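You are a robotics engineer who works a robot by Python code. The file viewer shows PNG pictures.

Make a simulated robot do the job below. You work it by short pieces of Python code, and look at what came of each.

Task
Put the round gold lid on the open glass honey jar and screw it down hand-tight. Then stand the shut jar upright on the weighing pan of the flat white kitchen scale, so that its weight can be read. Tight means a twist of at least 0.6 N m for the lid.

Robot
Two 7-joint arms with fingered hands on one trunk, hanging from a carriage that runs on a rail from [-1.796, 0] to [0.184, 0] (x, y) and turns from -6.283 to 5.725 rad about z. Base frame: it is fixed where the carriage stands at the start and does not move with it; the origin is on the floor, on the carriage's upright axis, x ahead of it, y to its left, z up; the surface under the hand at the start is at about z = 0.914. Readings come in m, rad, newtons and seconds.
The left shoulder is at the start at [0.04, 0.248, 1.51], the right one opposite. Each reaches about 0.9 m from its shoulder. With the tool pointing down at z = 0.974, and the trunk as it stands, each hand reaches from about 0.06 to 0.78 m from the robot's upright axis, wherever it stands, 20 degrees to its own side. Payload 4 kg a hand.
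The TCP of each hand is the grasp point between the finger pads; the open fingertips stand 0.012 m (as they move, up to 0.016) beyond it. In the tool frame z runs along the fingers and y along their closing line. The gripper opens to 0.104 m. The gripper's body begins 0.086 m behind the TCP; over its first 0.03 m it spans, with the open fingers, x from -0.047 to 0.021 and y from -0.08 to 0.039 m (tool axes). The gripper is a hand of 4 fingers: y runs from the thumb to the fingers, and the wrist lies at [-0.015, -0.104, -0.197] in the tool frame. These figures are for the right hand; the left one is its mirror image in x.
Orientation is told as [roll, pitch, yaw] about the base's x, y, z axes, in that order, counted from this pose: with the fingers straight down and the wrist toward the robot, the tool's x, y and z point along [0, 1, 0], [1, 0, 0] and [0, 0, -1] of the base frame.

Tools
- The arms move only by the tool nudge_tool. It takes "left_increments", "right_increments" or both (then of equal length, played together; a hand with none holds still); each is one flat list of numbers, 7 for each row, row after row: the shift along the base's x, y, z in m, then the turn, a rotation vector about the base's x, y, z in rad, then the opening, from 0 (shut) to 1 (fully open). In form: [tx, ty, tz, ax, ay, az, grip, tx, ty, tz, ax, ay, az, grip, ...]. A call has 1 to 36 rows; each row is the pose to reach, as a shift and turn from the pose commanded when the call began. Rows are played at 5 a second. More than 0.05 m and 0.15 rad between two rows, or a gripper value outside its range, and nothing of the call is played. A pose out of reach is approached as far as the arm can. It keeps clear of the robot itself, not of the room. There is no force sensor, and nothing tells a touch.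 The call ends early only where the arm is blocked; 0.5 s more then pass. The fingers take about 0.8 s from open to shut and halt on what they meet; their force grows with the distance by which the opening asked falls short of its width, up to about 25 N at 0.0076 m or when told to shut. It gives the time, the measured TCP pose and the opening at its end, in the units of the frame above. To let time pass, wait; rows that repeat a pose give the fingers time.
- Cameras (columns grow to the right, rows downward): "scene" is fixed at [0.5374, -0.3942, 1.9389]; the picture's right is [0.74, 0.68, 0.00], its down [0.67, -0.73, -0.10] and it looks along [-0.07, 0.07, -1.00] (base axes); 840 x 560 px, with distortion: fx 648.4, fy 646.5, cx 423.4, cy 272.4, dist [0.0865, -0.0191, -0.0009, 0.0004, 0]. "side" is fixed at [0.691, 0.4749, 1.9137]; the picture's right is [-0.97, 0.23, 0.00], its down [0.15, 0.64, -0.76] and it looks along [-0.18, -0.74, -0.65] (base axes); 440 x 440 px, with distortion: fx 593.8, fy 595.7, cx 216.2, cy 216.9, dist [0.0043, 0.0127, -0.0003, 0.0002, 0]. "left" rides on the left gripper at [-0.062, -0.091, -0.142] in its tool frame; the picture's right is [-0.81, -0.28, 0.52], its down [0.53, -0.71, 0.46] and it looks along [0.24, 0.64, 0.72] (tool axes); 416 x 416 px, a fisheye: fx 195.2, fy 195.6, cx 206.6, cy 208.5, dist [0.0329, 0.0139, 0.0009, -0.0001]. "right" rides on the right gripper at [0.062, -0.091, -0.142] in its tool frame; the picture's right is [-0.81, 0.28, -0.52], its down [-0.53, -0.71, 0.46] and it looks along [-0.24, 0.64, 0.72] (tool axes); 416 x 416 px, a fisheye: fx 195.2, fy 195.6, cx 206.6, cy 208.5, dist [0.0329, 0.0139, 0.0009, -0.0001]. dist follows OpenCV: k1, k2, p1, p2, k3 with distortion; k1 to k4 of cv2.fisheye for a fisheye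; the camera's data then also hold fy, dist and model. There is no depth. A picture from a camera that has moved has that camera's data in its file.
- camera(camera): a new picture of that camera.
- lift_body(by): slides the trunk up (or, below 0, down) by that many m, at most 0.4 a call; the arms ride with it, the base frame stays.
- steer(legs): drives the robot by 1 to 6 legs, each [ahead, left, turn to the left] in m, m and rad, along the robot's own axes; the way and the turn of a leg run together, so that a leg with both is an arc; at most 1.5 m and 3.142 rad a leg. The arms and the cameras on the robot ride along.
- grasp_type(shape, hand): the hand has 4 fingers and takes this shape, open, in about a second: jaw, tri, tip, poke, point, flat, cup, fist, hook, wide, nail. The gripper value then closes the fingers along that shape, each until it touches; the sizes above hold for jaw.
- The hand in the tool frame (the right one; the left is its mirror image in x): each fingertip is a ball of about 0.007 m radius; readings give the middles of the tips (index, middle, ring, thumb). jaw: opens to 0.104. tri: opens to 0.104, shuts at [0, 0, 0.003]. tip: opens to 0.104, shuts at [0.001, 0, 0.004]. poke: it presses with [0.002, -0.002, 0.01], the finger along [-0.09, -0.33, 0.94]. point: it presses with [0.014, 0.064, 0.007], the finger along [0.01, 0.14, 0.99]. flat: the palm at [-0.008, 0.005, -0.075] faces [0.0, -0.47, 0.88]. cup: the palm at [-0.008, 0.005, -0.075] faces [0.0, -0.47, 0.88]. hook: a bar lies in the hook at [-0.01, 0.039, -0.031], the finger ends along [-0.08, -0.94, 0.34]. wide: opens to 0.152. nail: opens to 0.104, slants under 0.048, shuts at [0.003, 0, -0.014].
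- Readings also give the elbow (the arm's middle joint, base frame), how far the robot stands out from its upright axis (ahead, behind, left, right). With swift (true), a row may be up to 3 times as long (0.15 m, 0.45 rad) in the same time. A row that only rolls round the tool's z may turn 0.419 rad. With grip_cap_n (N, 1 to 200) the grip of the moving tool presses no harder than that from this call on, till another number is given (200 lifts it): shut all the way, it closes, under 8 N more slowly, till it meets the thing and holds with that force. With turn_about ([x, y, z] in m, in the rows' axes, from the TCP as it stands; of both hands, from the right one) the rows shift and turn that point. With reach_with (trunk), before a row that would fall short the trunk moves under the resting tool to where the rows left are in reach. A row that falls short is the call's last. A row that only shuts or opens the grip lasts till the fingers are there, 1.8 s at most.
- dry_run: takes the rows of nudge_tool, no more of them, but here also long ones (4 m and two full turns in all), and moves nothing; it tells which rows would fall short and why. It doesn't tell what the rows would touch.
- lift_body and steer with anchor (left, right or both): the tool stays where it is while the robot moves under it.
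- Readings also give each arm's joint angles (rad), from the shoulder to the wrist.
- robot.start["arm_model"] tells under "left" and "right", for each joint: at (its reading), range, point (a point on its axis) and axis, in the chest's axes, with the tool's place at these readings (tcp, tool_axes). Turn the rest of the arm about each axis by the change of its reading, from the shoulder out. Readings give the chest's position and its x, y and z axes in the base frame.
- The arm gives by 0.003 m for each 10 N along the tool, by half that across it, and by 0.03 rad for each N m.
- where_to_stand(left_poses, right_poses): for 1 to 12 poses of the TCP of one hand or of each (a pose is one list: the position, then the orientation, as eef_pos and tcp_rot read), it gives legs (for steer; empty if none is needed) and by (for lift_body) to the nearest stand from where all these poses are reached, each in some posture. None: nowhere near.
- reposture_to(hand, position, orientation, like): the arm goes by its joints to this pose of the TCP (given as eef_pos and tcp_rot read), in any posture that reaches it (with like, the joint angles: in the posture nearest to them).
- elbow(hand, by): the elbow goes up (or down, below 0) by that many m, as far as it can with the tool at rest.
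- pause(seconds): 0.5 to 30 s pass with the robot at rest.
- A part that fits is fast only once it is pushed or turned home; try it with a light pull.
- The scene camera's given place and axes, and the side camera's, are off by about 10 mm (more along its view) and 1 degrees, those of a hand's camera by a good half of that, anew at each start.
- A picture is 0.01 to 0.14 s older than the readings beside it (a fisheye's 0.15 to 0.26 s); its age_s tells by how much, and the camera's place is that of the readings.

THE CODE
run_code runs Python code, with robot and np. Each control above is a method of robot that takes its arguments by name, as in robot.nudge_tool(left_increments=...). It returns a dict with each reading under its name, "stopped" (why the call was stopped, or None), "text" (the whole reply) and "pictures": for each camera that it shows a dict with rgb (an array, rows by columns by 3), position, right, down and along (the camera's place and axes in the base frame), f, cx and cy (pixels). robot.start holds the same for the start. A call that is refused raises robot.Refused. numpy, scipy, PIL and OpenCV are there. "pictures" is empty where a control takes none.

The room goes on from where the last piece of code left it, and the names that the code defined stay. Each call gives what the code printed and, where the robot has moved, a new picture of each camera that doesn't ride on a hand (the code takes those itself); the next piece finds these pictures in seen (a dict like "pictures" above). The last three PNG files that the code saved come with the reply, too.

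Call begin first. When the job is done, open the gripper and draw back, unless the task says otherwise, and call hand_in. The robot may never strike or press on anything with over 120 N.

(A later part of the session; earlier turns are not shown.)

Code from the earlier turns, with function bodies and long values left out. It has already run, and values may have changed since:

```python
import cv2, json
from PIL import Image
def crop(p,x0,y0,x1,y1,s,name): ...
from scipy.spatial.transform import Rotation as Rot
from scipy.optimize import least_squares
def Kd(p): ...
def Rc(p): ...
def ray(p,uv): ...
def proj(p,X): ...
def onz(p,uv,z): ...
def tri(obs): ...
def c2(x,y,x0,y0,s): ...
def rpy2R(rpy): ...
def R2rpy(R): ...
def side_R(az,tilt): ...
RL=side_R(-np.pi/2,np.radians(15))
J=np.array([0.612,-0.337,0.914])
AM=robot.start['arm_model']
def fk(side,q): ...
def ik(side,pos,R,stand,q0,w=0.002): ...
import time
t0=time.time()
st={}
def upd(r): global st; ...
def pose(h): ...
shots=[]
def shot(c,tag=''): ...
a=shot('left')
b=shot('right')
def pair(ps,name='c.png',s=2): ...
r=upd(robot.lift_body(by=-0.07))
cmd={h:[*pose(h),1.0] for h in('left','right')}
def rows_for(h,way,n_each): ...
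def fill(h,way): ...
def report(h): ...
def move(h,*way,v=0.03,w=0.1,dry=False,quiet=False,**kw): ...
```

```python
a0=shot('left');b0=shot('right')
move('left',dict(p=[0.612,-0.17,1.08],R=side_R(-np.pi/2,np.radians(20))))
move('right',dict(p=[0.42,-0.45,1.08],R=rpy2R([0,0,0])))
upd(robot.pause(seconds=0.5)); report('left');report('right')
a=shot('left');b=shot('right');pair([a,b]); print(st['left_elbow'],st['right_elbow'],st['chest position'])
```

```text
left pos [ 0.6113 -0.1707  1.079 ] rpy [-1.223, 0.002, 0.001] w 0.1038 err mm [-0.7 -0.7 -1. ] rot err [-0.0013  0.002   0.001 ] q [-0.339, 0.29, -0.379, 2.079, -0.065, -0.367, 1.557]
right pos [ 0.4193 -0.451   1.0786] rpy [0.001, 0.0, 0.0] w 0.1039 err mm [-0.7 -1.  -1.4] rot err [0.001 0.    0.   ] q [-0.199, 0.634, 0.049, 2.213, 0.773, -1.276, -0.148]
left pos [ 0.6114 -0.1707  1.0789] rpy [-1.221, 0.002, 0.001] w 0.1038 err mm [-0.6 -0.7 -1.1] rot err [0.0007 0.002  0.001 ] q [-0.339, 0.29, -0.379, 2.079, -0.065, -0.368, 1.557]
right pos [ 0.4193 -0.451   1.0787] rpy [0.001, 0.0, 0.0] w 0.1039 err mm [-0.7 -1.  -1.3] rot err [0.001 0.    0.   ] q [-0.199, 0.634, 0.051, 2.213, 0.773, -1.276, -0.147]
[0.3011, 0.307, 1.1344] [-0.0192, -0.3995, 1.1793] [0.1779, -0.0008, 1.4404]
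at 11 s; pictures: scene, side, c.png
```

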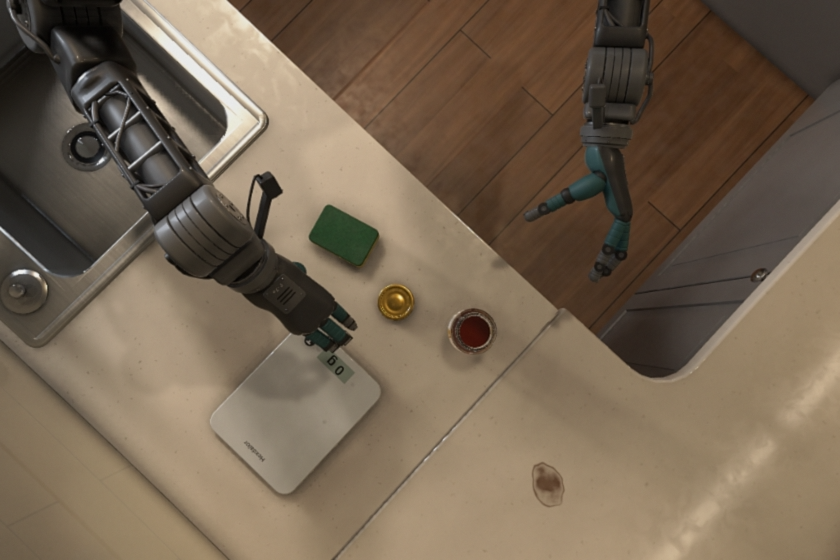

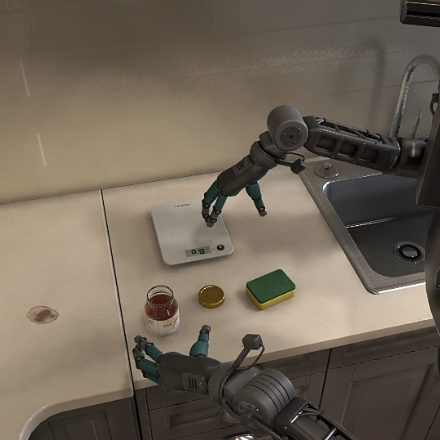

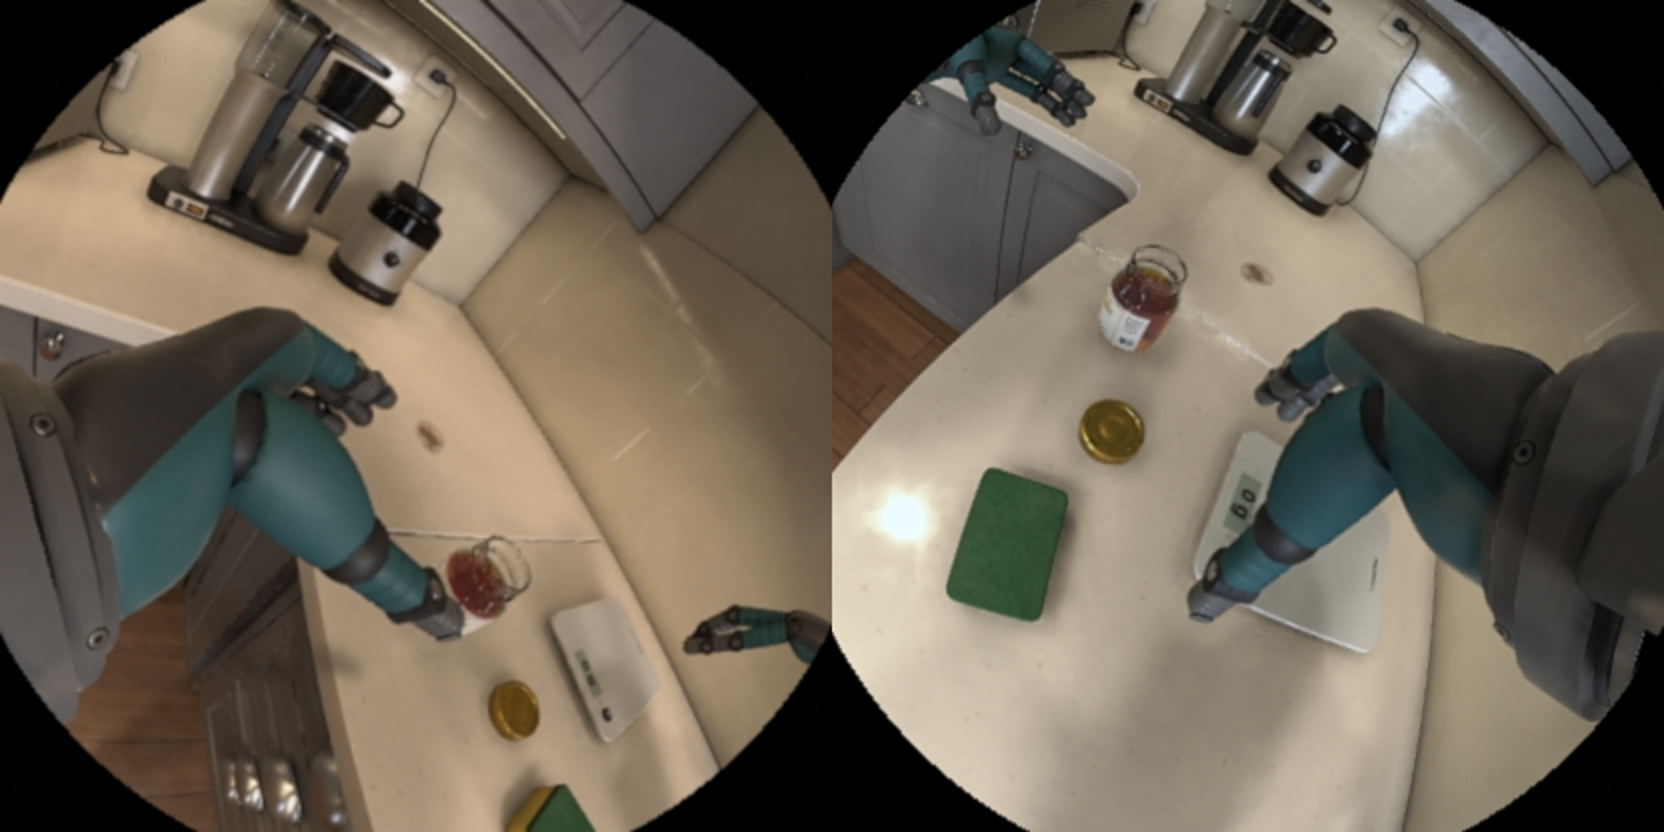

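```python
r=upd(robot.grasp_type(shape='tri',hand='right')); print(r['right_fingertips'],r['right_width'])
vs=[]
for p,y in [([0.495,-0.38,1.045],0),([0.55,-0.40,1.06],-0.8),([0.612,-0.337,1.06],0.0),([0.612,-0.337,1.06],1.0),([0.53,-0.42,1.06],1.0),([0.50,-0.50,1.05],0.3)]:
    move('right',dict(p=p,R=rpy2R([0,0,y])))
    upd(robot.pause(seconds=0.5)); vs.append(shot('right')); shot('scene'); shot('side')
pair(vs[:2],'a.png');pair(vs[2:4],'b.png');pair(vs[4:],'c.png')
print([(p['id'],p['cam']) for p in shots])
```

```text
[[0.0089, 0.058, 0.003], [-0.0089, 0.0594, 0.004], [-0.0256, -0.007, -0.0514], [-0.0002, -0.0598, 0.0022]] 0.1019
right pos [ 0.4942 -0.381   1.0447] rpy [0.001, 0.0, 0.0] w 0.1019 err mm [-0.8 -1.  -0.3] rot err [0.001 0.    0.   ] q [-0.014, 0.463, -0.255, 2.1, 0.497, -1.274, -0.035]
right pos [ 0.5504 -0.4019  1.0592] rpy [0.004, 0.0, -0.801] w 0.1019 err mm [ 0.4 -1.9 -0.8] rot err [ 0.0028 -0.0029 -0.001 ] q [0.168, 0.227, -0.398, 1.969, -0.143, -1.541, 0.71]
right pos [ 0.611  -0.3384  1.0582] rpy [0.001, -0.008, 0.002] w 0.1019 err mm [-1.  -1.4 -1.8] rot err [ 0.001 -0.008  0.002] q [0.339, 0.305, -0.508, 1.813, 0.396, -1.293, 0.093]
right pos [ 0.6115 -0.3383  1.0583] rpy [-0.005, -0.005, 1.006] w 0.1019 err mm [-0.5 -1.3 -1.7] rot err [ 0.0015 -0.0069  0.006 ] q [0.606, 0.372, -0.59, 1.461, 1.155, -1.422, -0.976]
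right pos [ 0.5284 -0.4195  1.0581] rpy [-0.006, -0.007, 1.004] w 0.1019 err mm [-1.6  0.5 -1.9] rot err [ 0.0027 -0.0088  0.004 ] q [0.454, 0.602, -0.443, 1.607, 1.3, -1.466, -1.08]
right pos [ 0.4998 -0.501   1.0486] rpy [0.006, -0.007, 0.301] w 0.1019 err mm [-0.2 -1.  -1.4] rot err [ 0.0078 -0.0049  0.001 ] q [0.204, 0.714, -0.23, 1.756, 1.075, -1.189, -0.534]
[(0, 'scene'), (1, 'side'), (2, 'left'), (3, 'right'), (4, 'left'), (5, 'right'), (6, 'left'), (7, 'right'), (8, 'left'), (9, 'right'), (10, 'right'), (11, 'scene'), (12, 'side'), (13, 'right'), (14, 'scene'), (15, 'side'), (16, 'right'), (17, 'scene'), (18, 'side'), (19, 'right'), (20, 'scene'), (21, 'side'), (22, 'right'), (23, 'scene'), (24, 'side'), (25, 'right'), (26, 'scene'), (27, 'side')]
at 26 s; pictures: scene, side, a.png, b.png, c.png
```

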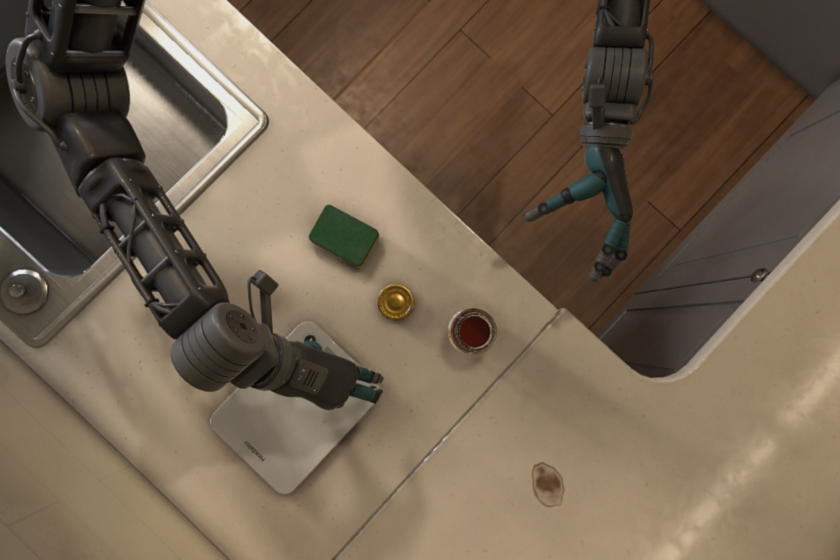

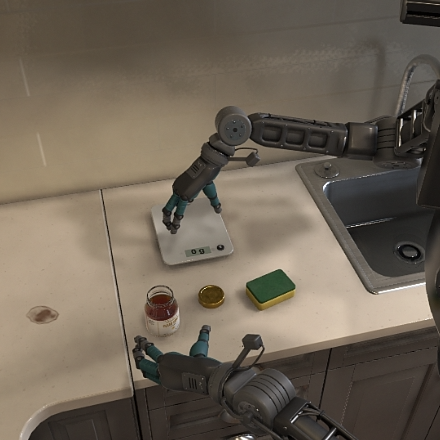

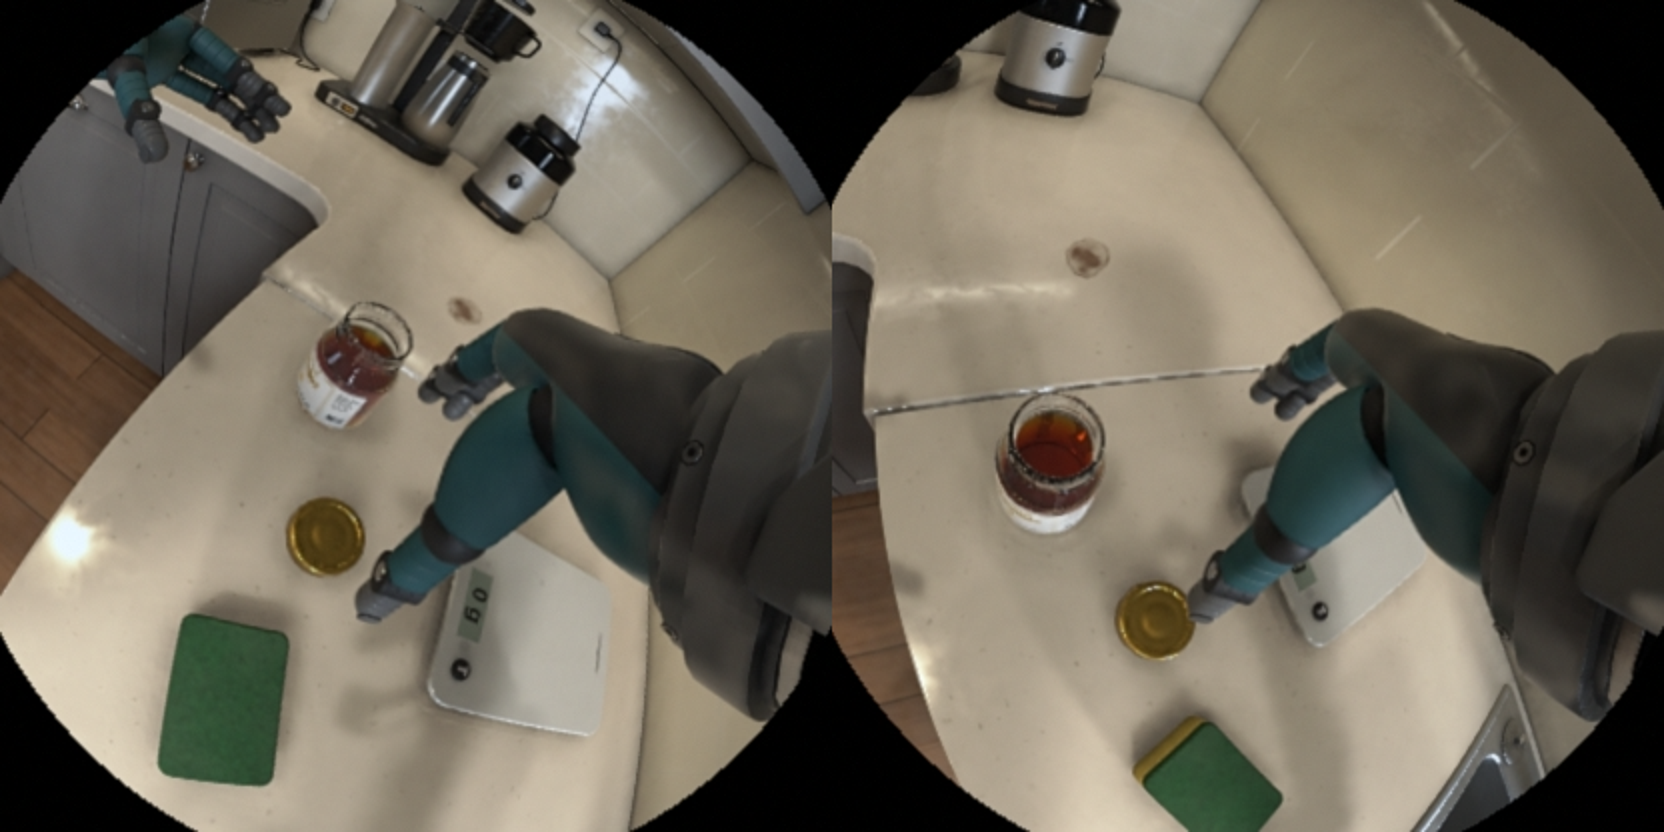

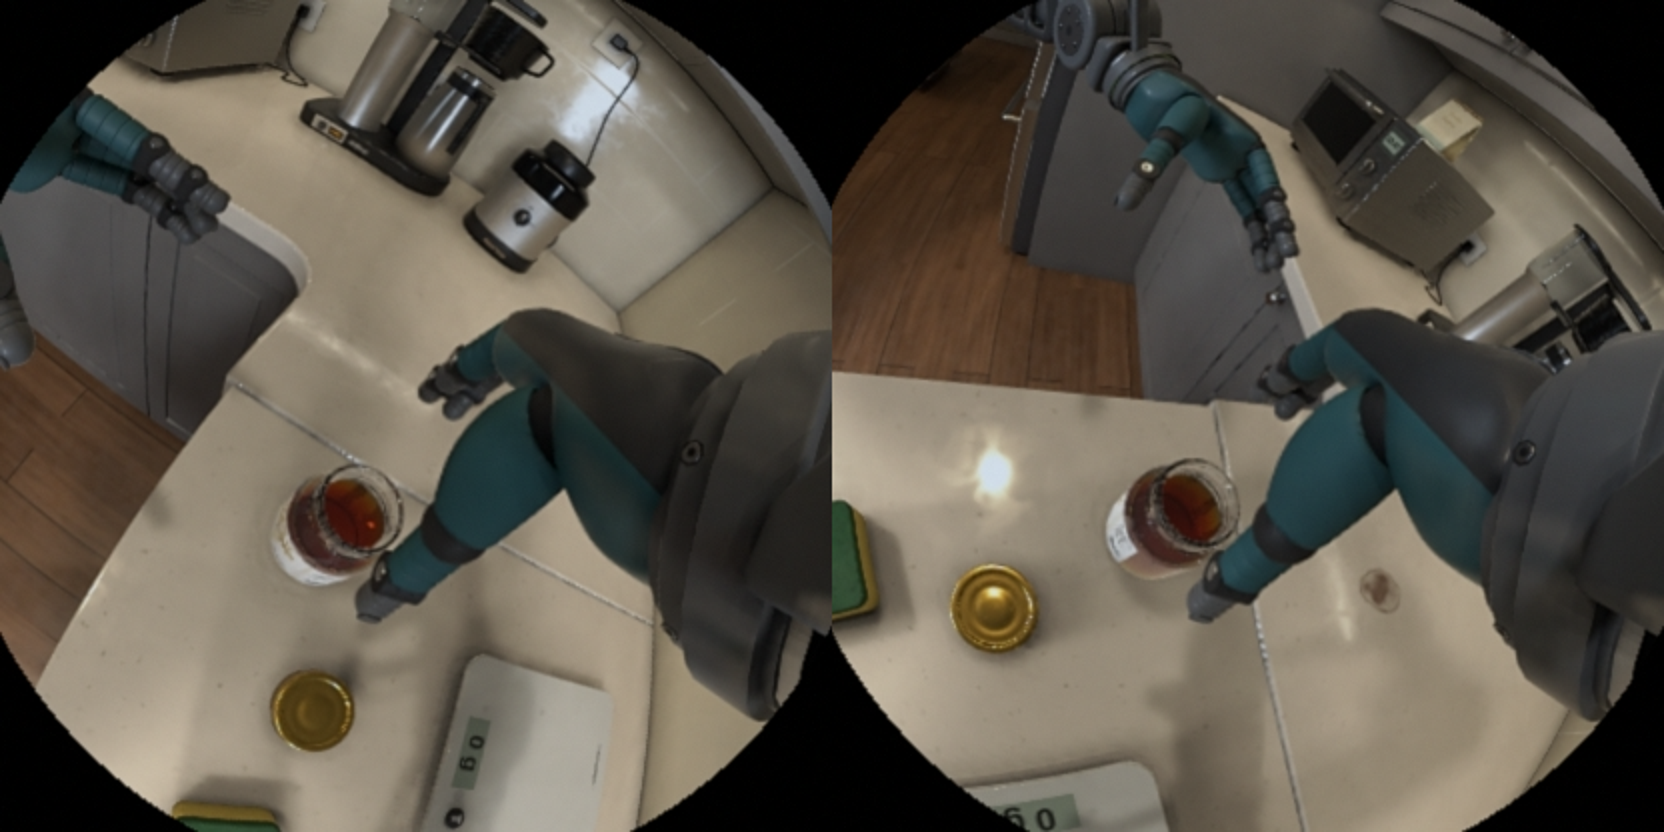

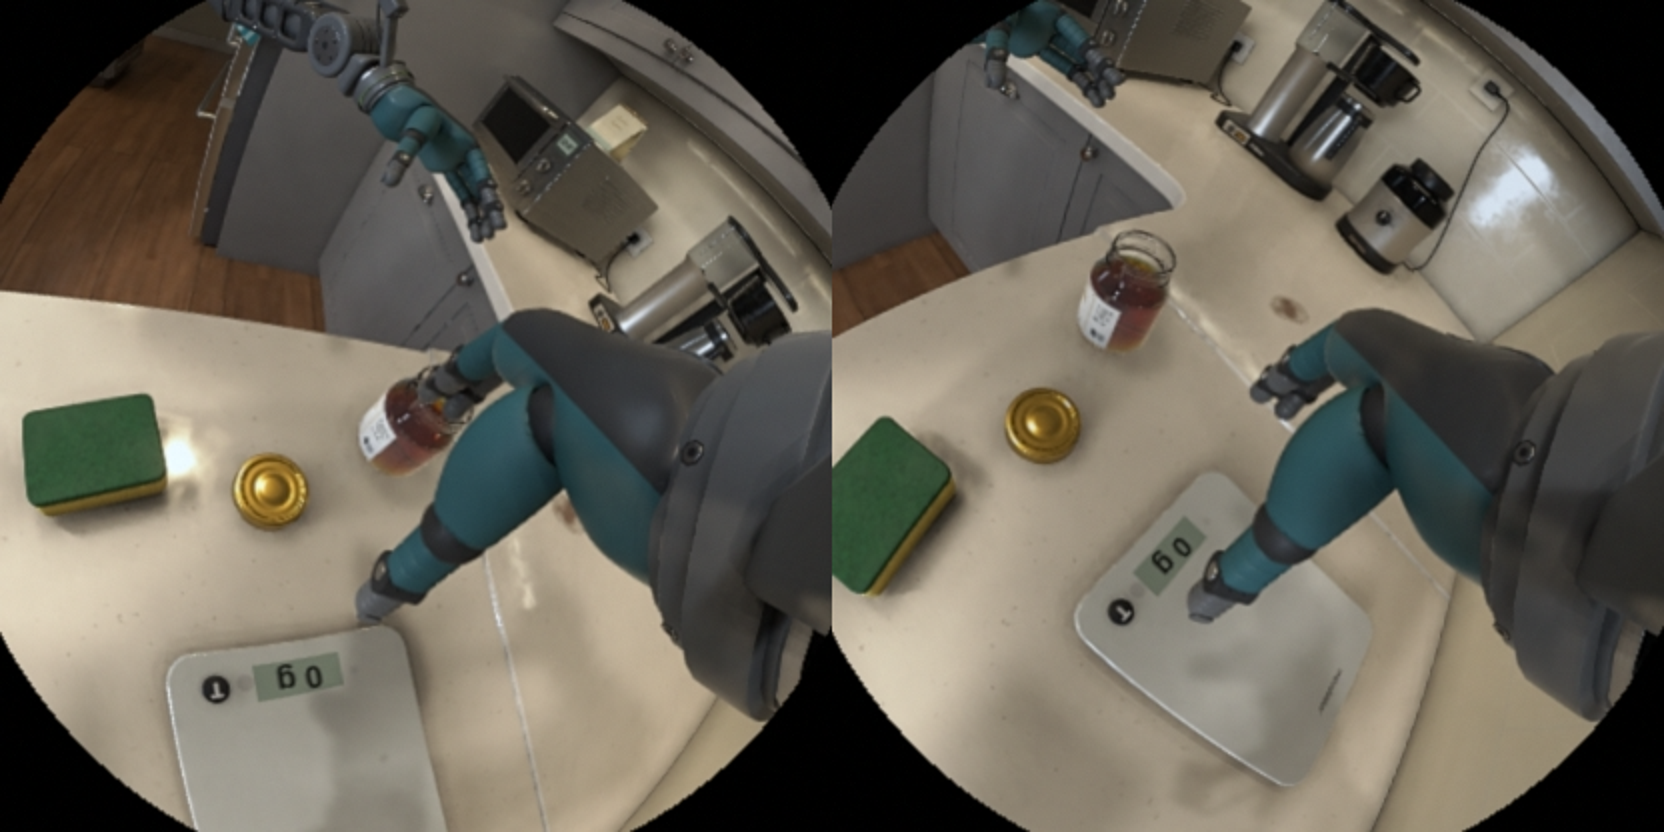

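```python
from scipy.ndimage import map_coordinates, gaussian_filter
def samp(p,uv):
    uv=np.asarray(uv); return np.stack([map_coordinates(p['rgb'][...,c].astype(float),[uv[...,1],uv[...,0]],order=3,mode='nearest') for c in range(3)],-1)
def rect(p,c,half=0.05,n=300):
    g=(np.arange(n)+.5)/n*2*half-half; X,Y=np.meshgrid(g,-g)
    pts=np.c_[c[0]+X.ravel(),c[1]+Y.ravel(),np.full(n*n,c[2])]
    uv=proj(p,pts).astype(np.float32).reshape(n,n,2)
    return cv2.remap(p['rgb'],uv[...,0],uv[...,1],cv2.INTER_CUBIC)
def sheet(ims,cols,name,labels=None):
    ims=[im.copy() for im in ims]
    if labels is not None:
        for im,l in zip(ims,labels): cv2.putText(im,str(l),(4,18),cv2.FONT_HERSHEY_SIMPLEX,0.6,(0,255,255),2)
    while len(ims)%cols: ims.append(np.zeros_like(ims[0]))
    Image.fromarray(np.vstack([np.hstack(ims[i:i+cols]) for i in range(0,len(ims),cols)])).save(name)
ids=[0,1,2,3,4,5,6,7,8,9,10,13,16,19,22,25]
sheet([rect(shots[i],[0.494,-0.38,0.931]) for i in ids],4,'a.png',ids)
sheet([rect(shots[i],[0.615,-0.337,1.008]) for i in ids],4,'b.png',ids)
sheet([rect(shots[i],[0.45,-0.51,0.934],half=0.06) for i in ids],4,'c.png',ids)
```

```text
at 26 s; pictures: a.png, b.png, c.png
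```

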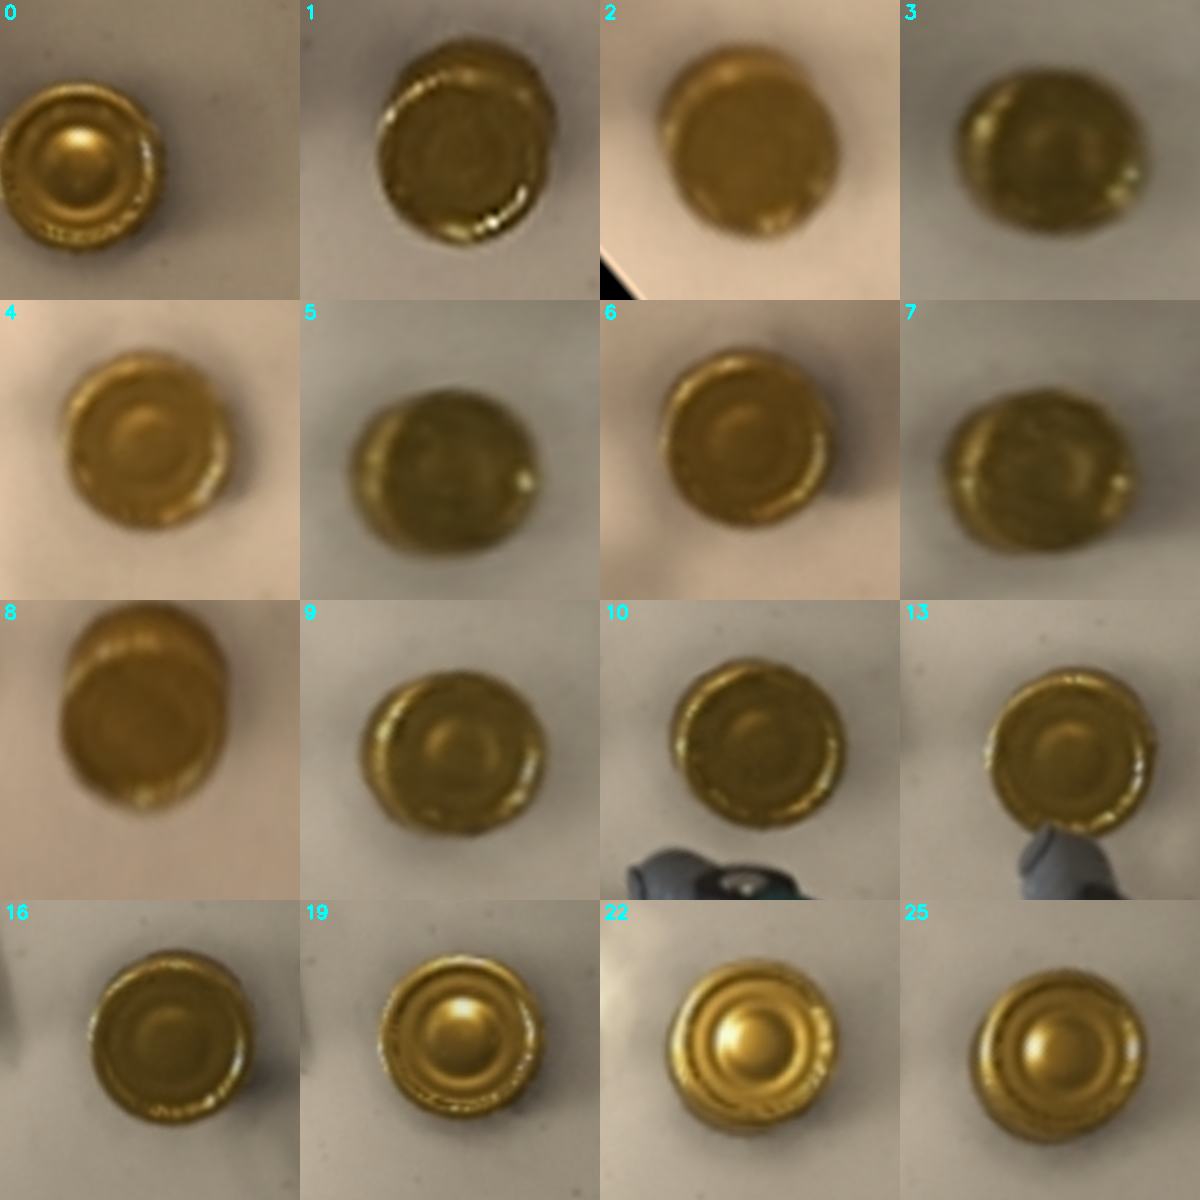

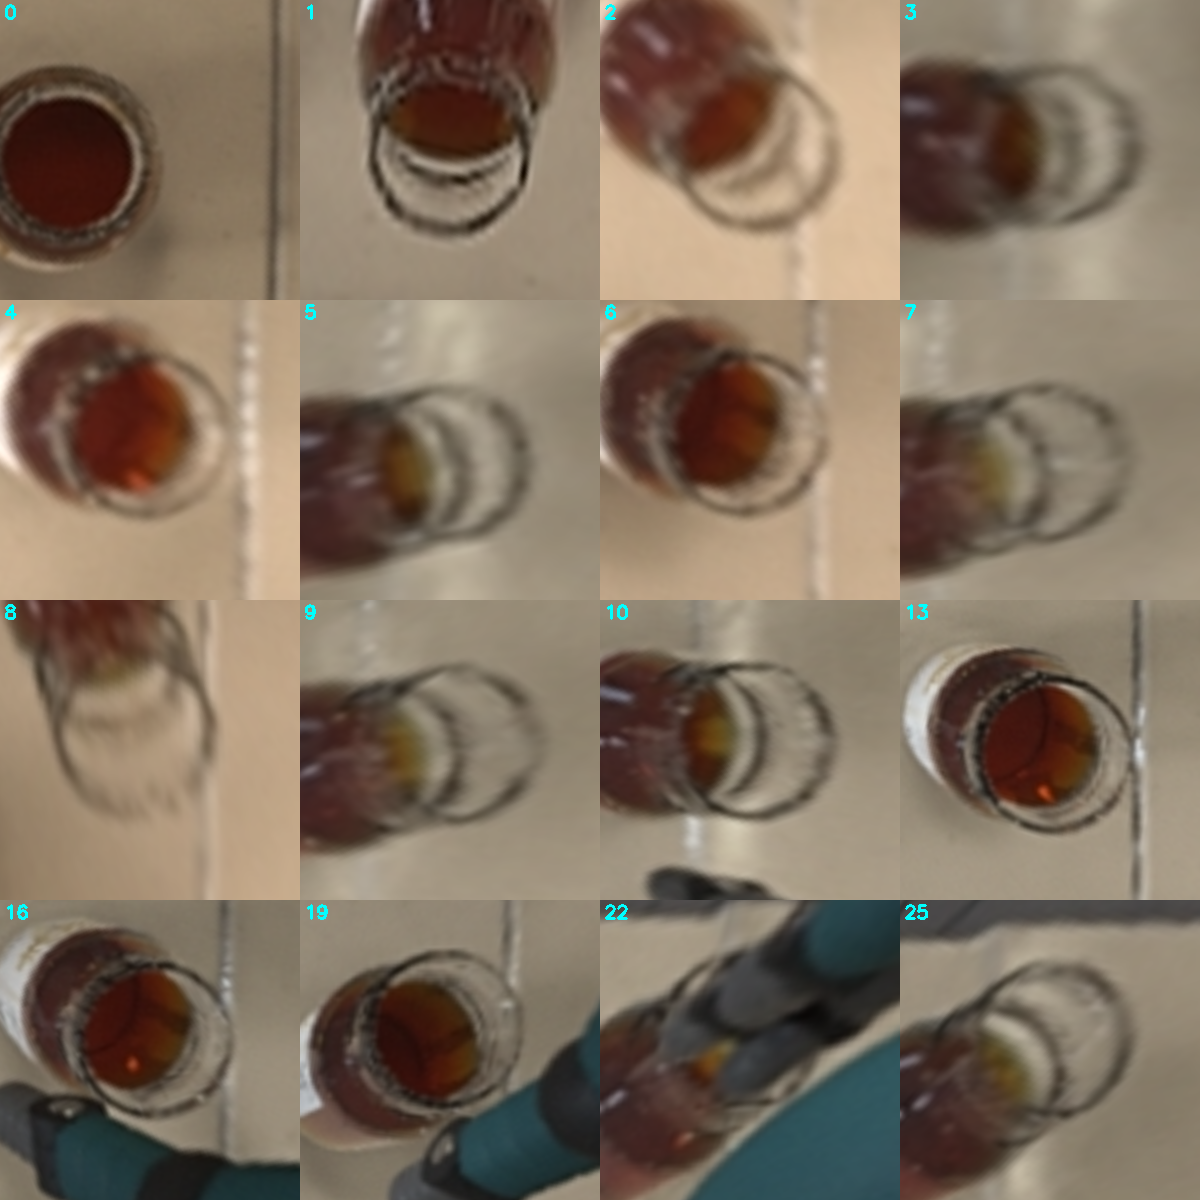

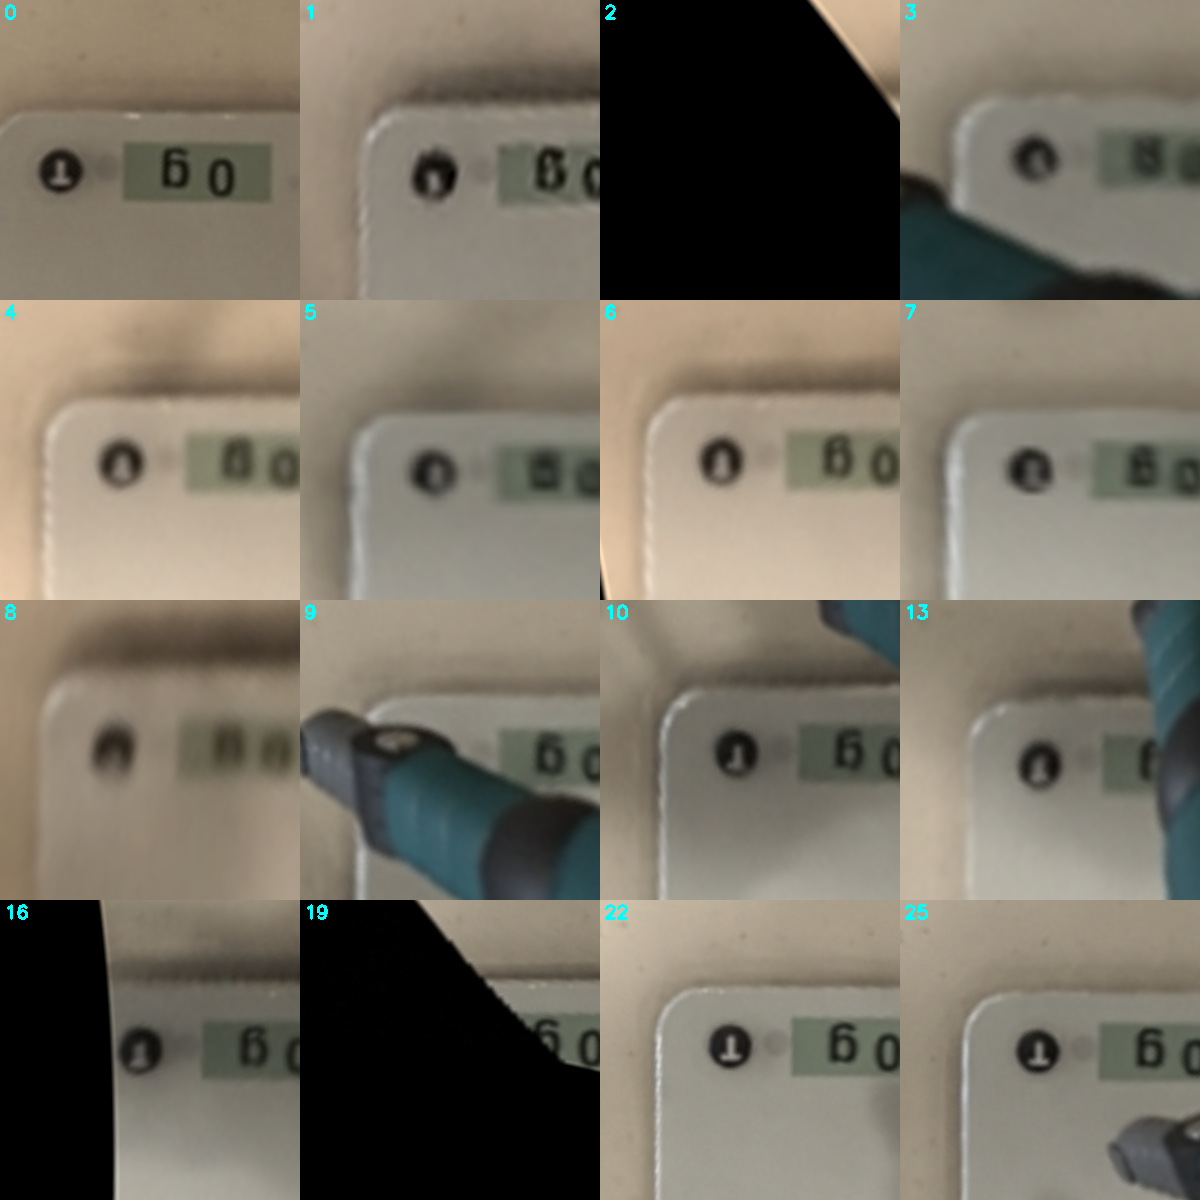

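```python
def unrect(i,c,xy,half=0.05,n=300):
    x=(xy[0]%n+.5)/n*2*half-half; y=-((xy[1]%n+.5)/n*2*half-half)
    return proj(shots[i],np.array([c[0]+x,c[1]+y,c[2]]))[0]
OB=[]
for i,xy in {0:(79,166),1:(461,162),2:(755,156),3:(1066,153),4:(147,448),5:(458,470),6:(747,446),7:(1053,469),8:(143,730),9:(463,752),10:(763,747),13:(1070,756),16:(173,1044),19:(461,1037),22:(757,1042),25:(1063,1049)}.items(): OB.append((i,'lid',unrect(i,[0.494,-0.38,0.931],xy),0.4))
for i,xy in {0:(68,163),1:(450,153),2:(757,148),3:(1057,143),4:(146,436),5:(448,462),6:(745,435),7:(1048,462),8:(135,730),9:(460,743),10:(755,741),13:(1053,753),16:(152,1039),19:(443,1030),25:(1053,1039)}.items(): OB.append((i,'mouth',unrect(i,[0.615,-0.337,1.008],xy),0.4))
for i,xy in {0:(61,171),1:(435,176),3:(1035,158),4:(121,463),5:(434,472),6:(721,462),7:(1030,470),8:(114,750),10:(736,754),13:(1040,765),16:(141,1050),22:(730,1046),25:(1038,1052)}.items(): OB.append((i,'btn',unrect(i,[0.45,-0.51,0.934],xy,half=0.06),0.3))
for i,xy in {2:(493,142),3:(1299,209),4:(303,305),5:(1100,102),8:(392,259),9:(1315,164),10:(515,181),13:(1056,57),16:(522,216),25:(1384,217)}.items(): OB.append((i,'knob',c2(xy[0]%832,xy[1],0,0,2),0.8))
for i,xy in {2:(625,228),3:(1246,311),4:(457,369),5:(1073,219),8:(431,437),9:(1256,273),10:(464,310),13:(1087,258),19:(1379,590),25:(1289,309)}.items(): OB.append((i,'stain',c2(xy[0]%832,xy[1],0,0,2),0.8))
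OB+= [(0,'stain',np.array([547,484.]),1.0),(1,'stain',np.array([42,315.]),1.0)]
CAMS=['scene','side','left','right']
def corr(p,d,e=None):
    R=Rc(p); pos=p['position']+R@d[:3]; R=R@Rot.from_rotvec(d[3:]).as_matrix()
    if e is not None: pos=pos+e[:3]; R=Rot.from_rotvec(e[3:]).as_matrix()@R
    q=dict(p); q.update(position=pos,right=R[:,0],down=R[:,1],along=R[:,2]); return q
def BA(OB,known={}):
    names=sorted({o[1] for o in OB}-set(known)); vids=sorted({o[0] for o in OB if shots[o[0]]['cam'] in('left','right')})
    X0=[tri([(shots[o[0]],o[2]) for o in OB if o[1]==n])[0] for n in names]
    x0=np.r_[np.zeros(24),np.ravel(X0),np.zeros(6*len(vids))]
    def unpack(x):
        return dict(zip(CAMS,x[:24].reshape(4,6))),{**known,**dict(zip(names,x[24:24+3*len(names)].reshape(-1,3)))},dict(zip(vids,x[24+3*len(names):].reshape(-1,6)))
    def f(x):
        C,X,E=unpack(x); cs={i:corr(shots[i],C[shots[i]['cam']],E.get(i)) for i in {o[0] for o in OB}}
        r=[(proj(cs[i],X[n])[0]-uv)/s for i,n,uv,s in OB]
        pr=[C[c]/(np.array([.01,.01,.015,.017,.017,.017])*(1 if c in('scene','side') else .55)) for c in CAMS]
        return np.r_[np.ravel(r),np.ravel(pr),np.ravel([E[i]/np.array([.0005]*3+[.0015]*3) for i in vids])]
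    s=least_squares(f,x0,x_scale=1e-3,loss='soft_l1',f_scale=2,max_nfev=15)
    C,X,E=unpack(s.x); cov=np.linalg.inv(s.jac.T@s.jac); sd=np.sqrt(np.diag(cov))
    print('rms',np.sqrt(np.mean(s.fun[:2*len(OB)]**2)))
    for k,c in enumerate(CAMS): print(c,C[c],sd[6*k:6*k+6])
    for k,n in enumerate(names): print(n,X[n],sd[24+3*k:27+3*k])
    for o,r in zip(OB,s.fun[:2*len(OB)].reshape(-1,2)):
        if np.abs(r).max()>2.2: print('big',o[:2],r*o[3])
    return C,X,E
CAL,XP,EV=BA(OB)
def cal(p): return corr(p,CAL[p['cam']])
```

```text
rms 0.45392387030111614
scene [ 0.0112  0.003  -0.0101 -0.0089  0.01   -0.0107] [0.0076 0.0068 0.0041 0.007  0.0076 0.0035]
side [-0.0015 -0.0006  0.0029 -0.003   0.0055  0.0122] [0.0068 0.0071 0.0071 0.0052 0.0049 0.0057]
left [ 0.0044 -0.0001  0.005   0.0036 -0.0007  0.0042] [0.0014 0.0014 0.0015 0.0029 0.0038 0.0026]
right [ 0.0024  0.0027 -0.0061 -0.0009 -0.007  -0.0012] [0.0009 0.0009 0.001  0.0022 0.0022 0.0021]
btn [ 0.4399 -0.5152  0.9332] [0.0006 0.0006 0.0014]
knob [ 1.2397 -0.3977  1.0149] [0.0084 0.0021 0.003 ]
lid [ 0.4949 -0.381   0.9286] [0.0005 0.0005 0.0013]
mouth [ 0.6122 -0.3348  1.0093] [0.0006 0.0005 0.0012]
stain [ 0.8586 -0.4246  0.9148] [0.0021 0.0012 0.0022]
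at 26 s; pictures: none, as the robot has not moved
```

```python
RLg=side_R(-np.pi/2,np.radians(13))
move('left',dict(p=[0.6122,-0.21,1.0],R=RLg),dict(p=[0.6122,-0.26,0.972]),dict(p=[0.6122,-0.335,0.963]),dry=True)
move('left',dict(p=[0.6122,-0.21,1.0],R=RLg),dict(p=[0.6122,-0.255,0.975]),v=0.02)
upd(robot.pause(seconds=0.5)); a=shot('left'); b=shot('right'); print(st['left_elbow'])
pair([a,b])
def virt(p,target,half=0.08,n=600,up=(0,0,1)):
    # pinhole view of the picture p aimed at target; returns image and a projector
    c=p['position']; d=np.array(target)-c; D=np.linalg.norm(d); d/=D
    rr=np.cross(d,up); rr/=np.linalg.norm(rr); dn=np.cross(d,rr)
    g=(np.arange(n)+.5)/n*2*half-half; X,Y=np.meshgrid(g,g)
    pts=np.array(target)+X.reshape(-1,1)*rr+Y.reshape(-1,1)*dn
    uv=proj(p,pts).astype(np.float32).reshape(n,n,2)
    im=cv2.remap(p['rgb'],uv[...,0],uv[...,1],cv2.INTER_CUBIC)
    def pr(Xw):
        v=np.atleast_2d(Xw)-c; k=D/(v@d); return (np.c_[(v@rr)*k,(v@dn)*k]+half)/(2*half)*n-.5
    return im,pr
def circ(c,r,R=np.eye(3),n=48):
    t=np.linspace(0,2*np.pi,n,endpoint=False); return np.array(c)+(np.c_[np.cos(t),np.sin(t),0*t]*r)@R.T
def dots(im,uv,col=(0,255,0),r=1):
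    for u in uv: cv2.circle(im,(int(round(u[0])),int(round(u[1]))),r,col,-1)
JM=XP['mouth'].copy(); LID=XP['lid'].copy()
ims=[]
for p in (a,b,shots[10],shots[1]):
    im,pr=virt(cal(p),JM-[0,0,0.045],half=0.075)
    for z,r_ in [(JM[2],0.026),(JM[2]-0.015,0.026),(0.914+0.06,0.035),(0.916,0.035)]: dots(im,pr(circ([JM[0],JM[1],z],r_)))
    ims.append(im)
sheet(ims,2,'a.png')
```

```text
every row is in reach
left fingertips at the last pose, as now bent (base frame): [[0.67, -0.34, 0.968], [0.671, -0.337, 0.951], [0.672, -0.329, 0.935], [0.553, -0.338, 0.962]]
left pos [ 0.6115 -0.2573  0.9751] rpy [-1.341, 0.003, -0.001] w 0.1038 err mm [-0.7 -2.3  0.1] rot err [ 0.0029  0.003  -0.001 ] q [-0.173, 0.012, -0.403, 1.503, -0.11, 0.047, 1.484]
[0.3055, 0.2063, 1.1162]
at 29 s; pictures: scene, side, c.png, a.png
```

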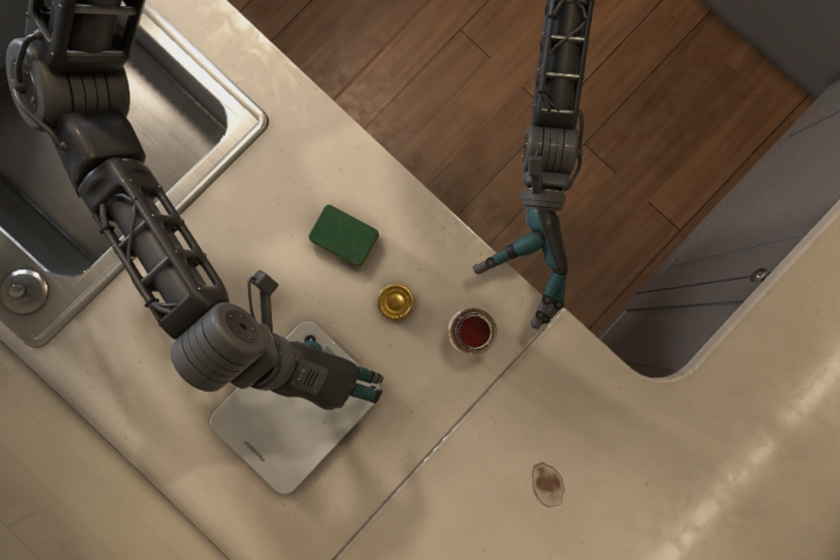

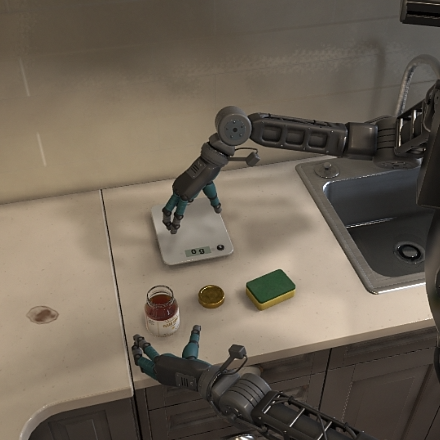

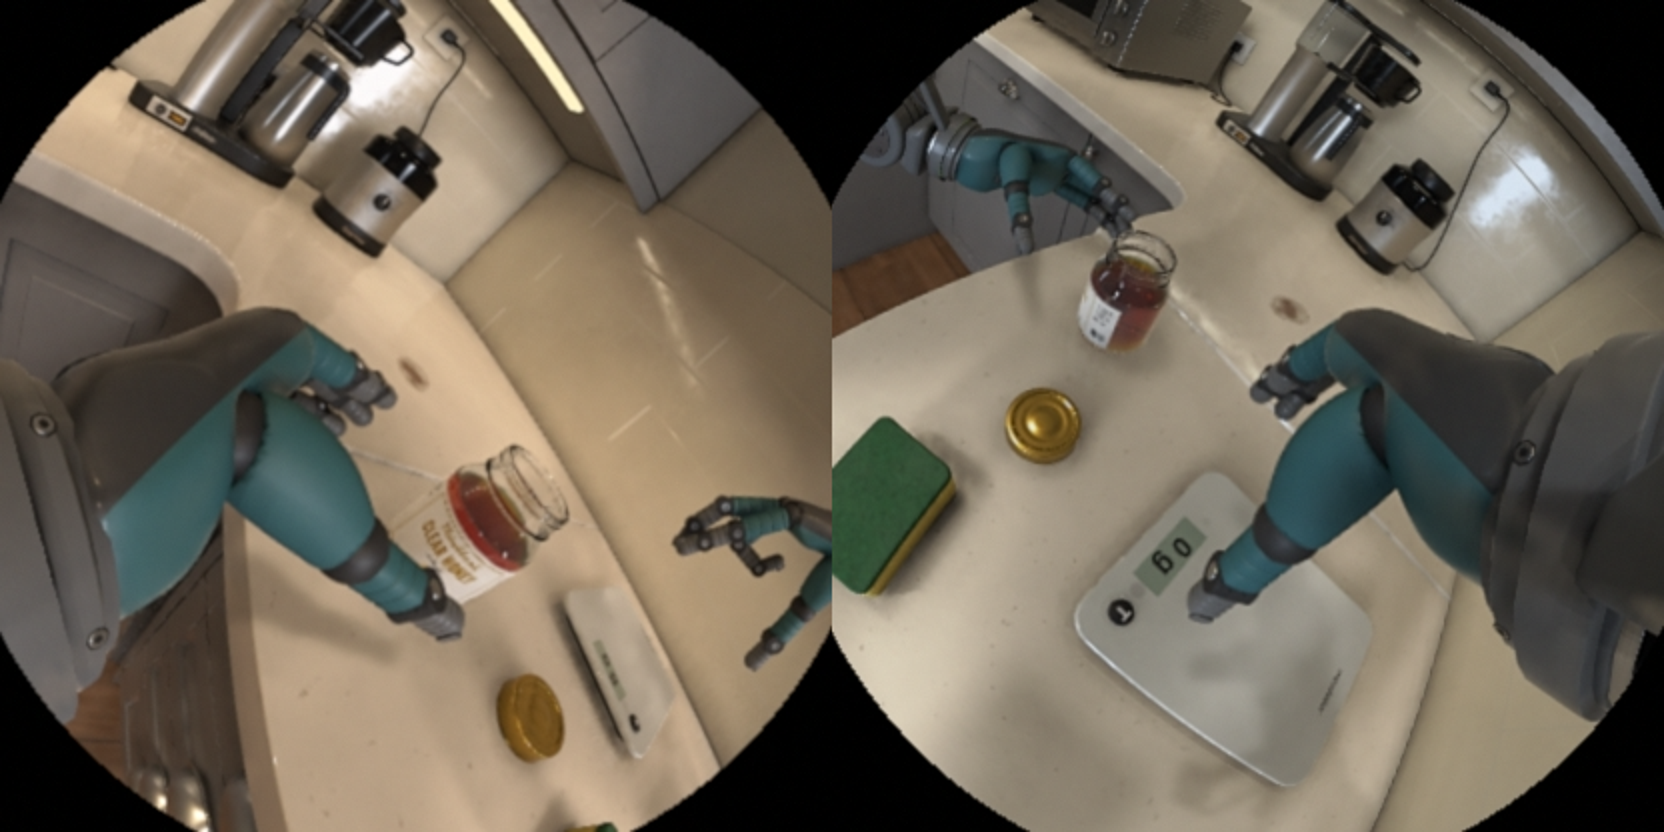

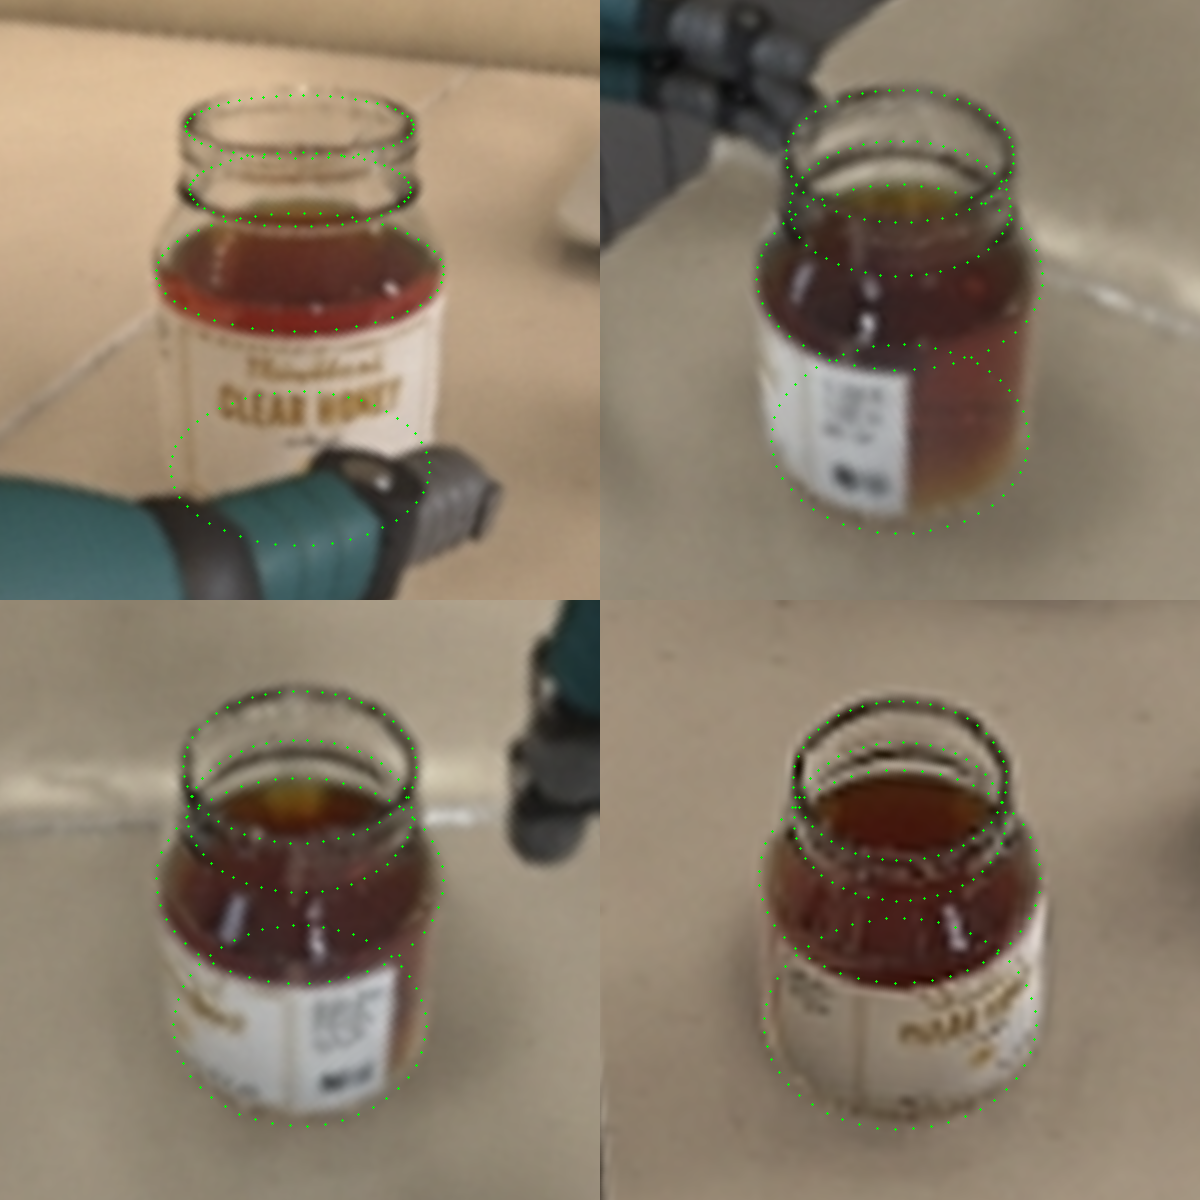

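```python
ims=[]
for p in (a,shots[8],shots[1],shots[9]):
    im,pr=virt(cal(p),LID-[0,0,0.007],half=0.045)
    for z,r_ in [(LID[2],0.028),(0.914,0.028)]: dots(im,pr(circ([LID[0],LID[1],z],r_)))
    ims.append(im)
sheet(ims,2,'a.png')
move('right',dict(p=[LID[0],LID[1],1.03],R=rpy2R([0,0,1.0])))
for g in (0.75,0.62,0.54,0.45,0.8):
    move('right',dict(g=g,n=1),quiet=True); upd(robot.pause(seconds=0.5)); print(g,st['right_width'],st['right_fingertips'])
b=shot('right');a=shot('left');pair([a,b])
```

```text
right pos [ 0.494  -0.3833  1.0303] rpy [0.001, -0.002, 1.006] w 0.1019 err mm [-0.9 -2.3  0.3] rot err [ 0.0022 -0.0002  0.006 ] q [0.312, 0.653, -0.461, 1.749, 1.278, -1.384, -1.037]
0.75 0.0772 [[0.0086, 0.0464, 0.0033], [-0.0087, 0.0458, 0.0035], [-0.0252, -0.0067, -0.0545], [-0.0003, -0.0471, 0.0035]]
0.62 0.0643 [[0.0083, 0.0393, 0.0047], [-0.0074, 0.0384, 0.0046], [-0.0252, -0.0067, -0.0545], [0.0001, -0.0403, 0.0026]]
0.54 0.0561 [[0.0077, 0.0348, 0.0036], [-0.0076, 0.035, 0.0042], [-0.0252, -0.0067, -0.0545], [0.0006, -0.0353, 0.003]]
0.45 0.0463 [[0.0076, 0.0298, 0.003], [-0.0078, 0.0311, 0.0034], [-0.0252, -0.0067, -0.0545], [0.0005, -0.0311, 0.003]]
0.8 0.0818 [[0.0097, 0.0488, 0.0045], [-0.0084, 0.0499, 0.0037], [-0.0252, -0.0067, -0.0545], [0.0005, -0.0501, 0.0036]]
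at 38 s; pictures: scene, side, a.png, c.png
```

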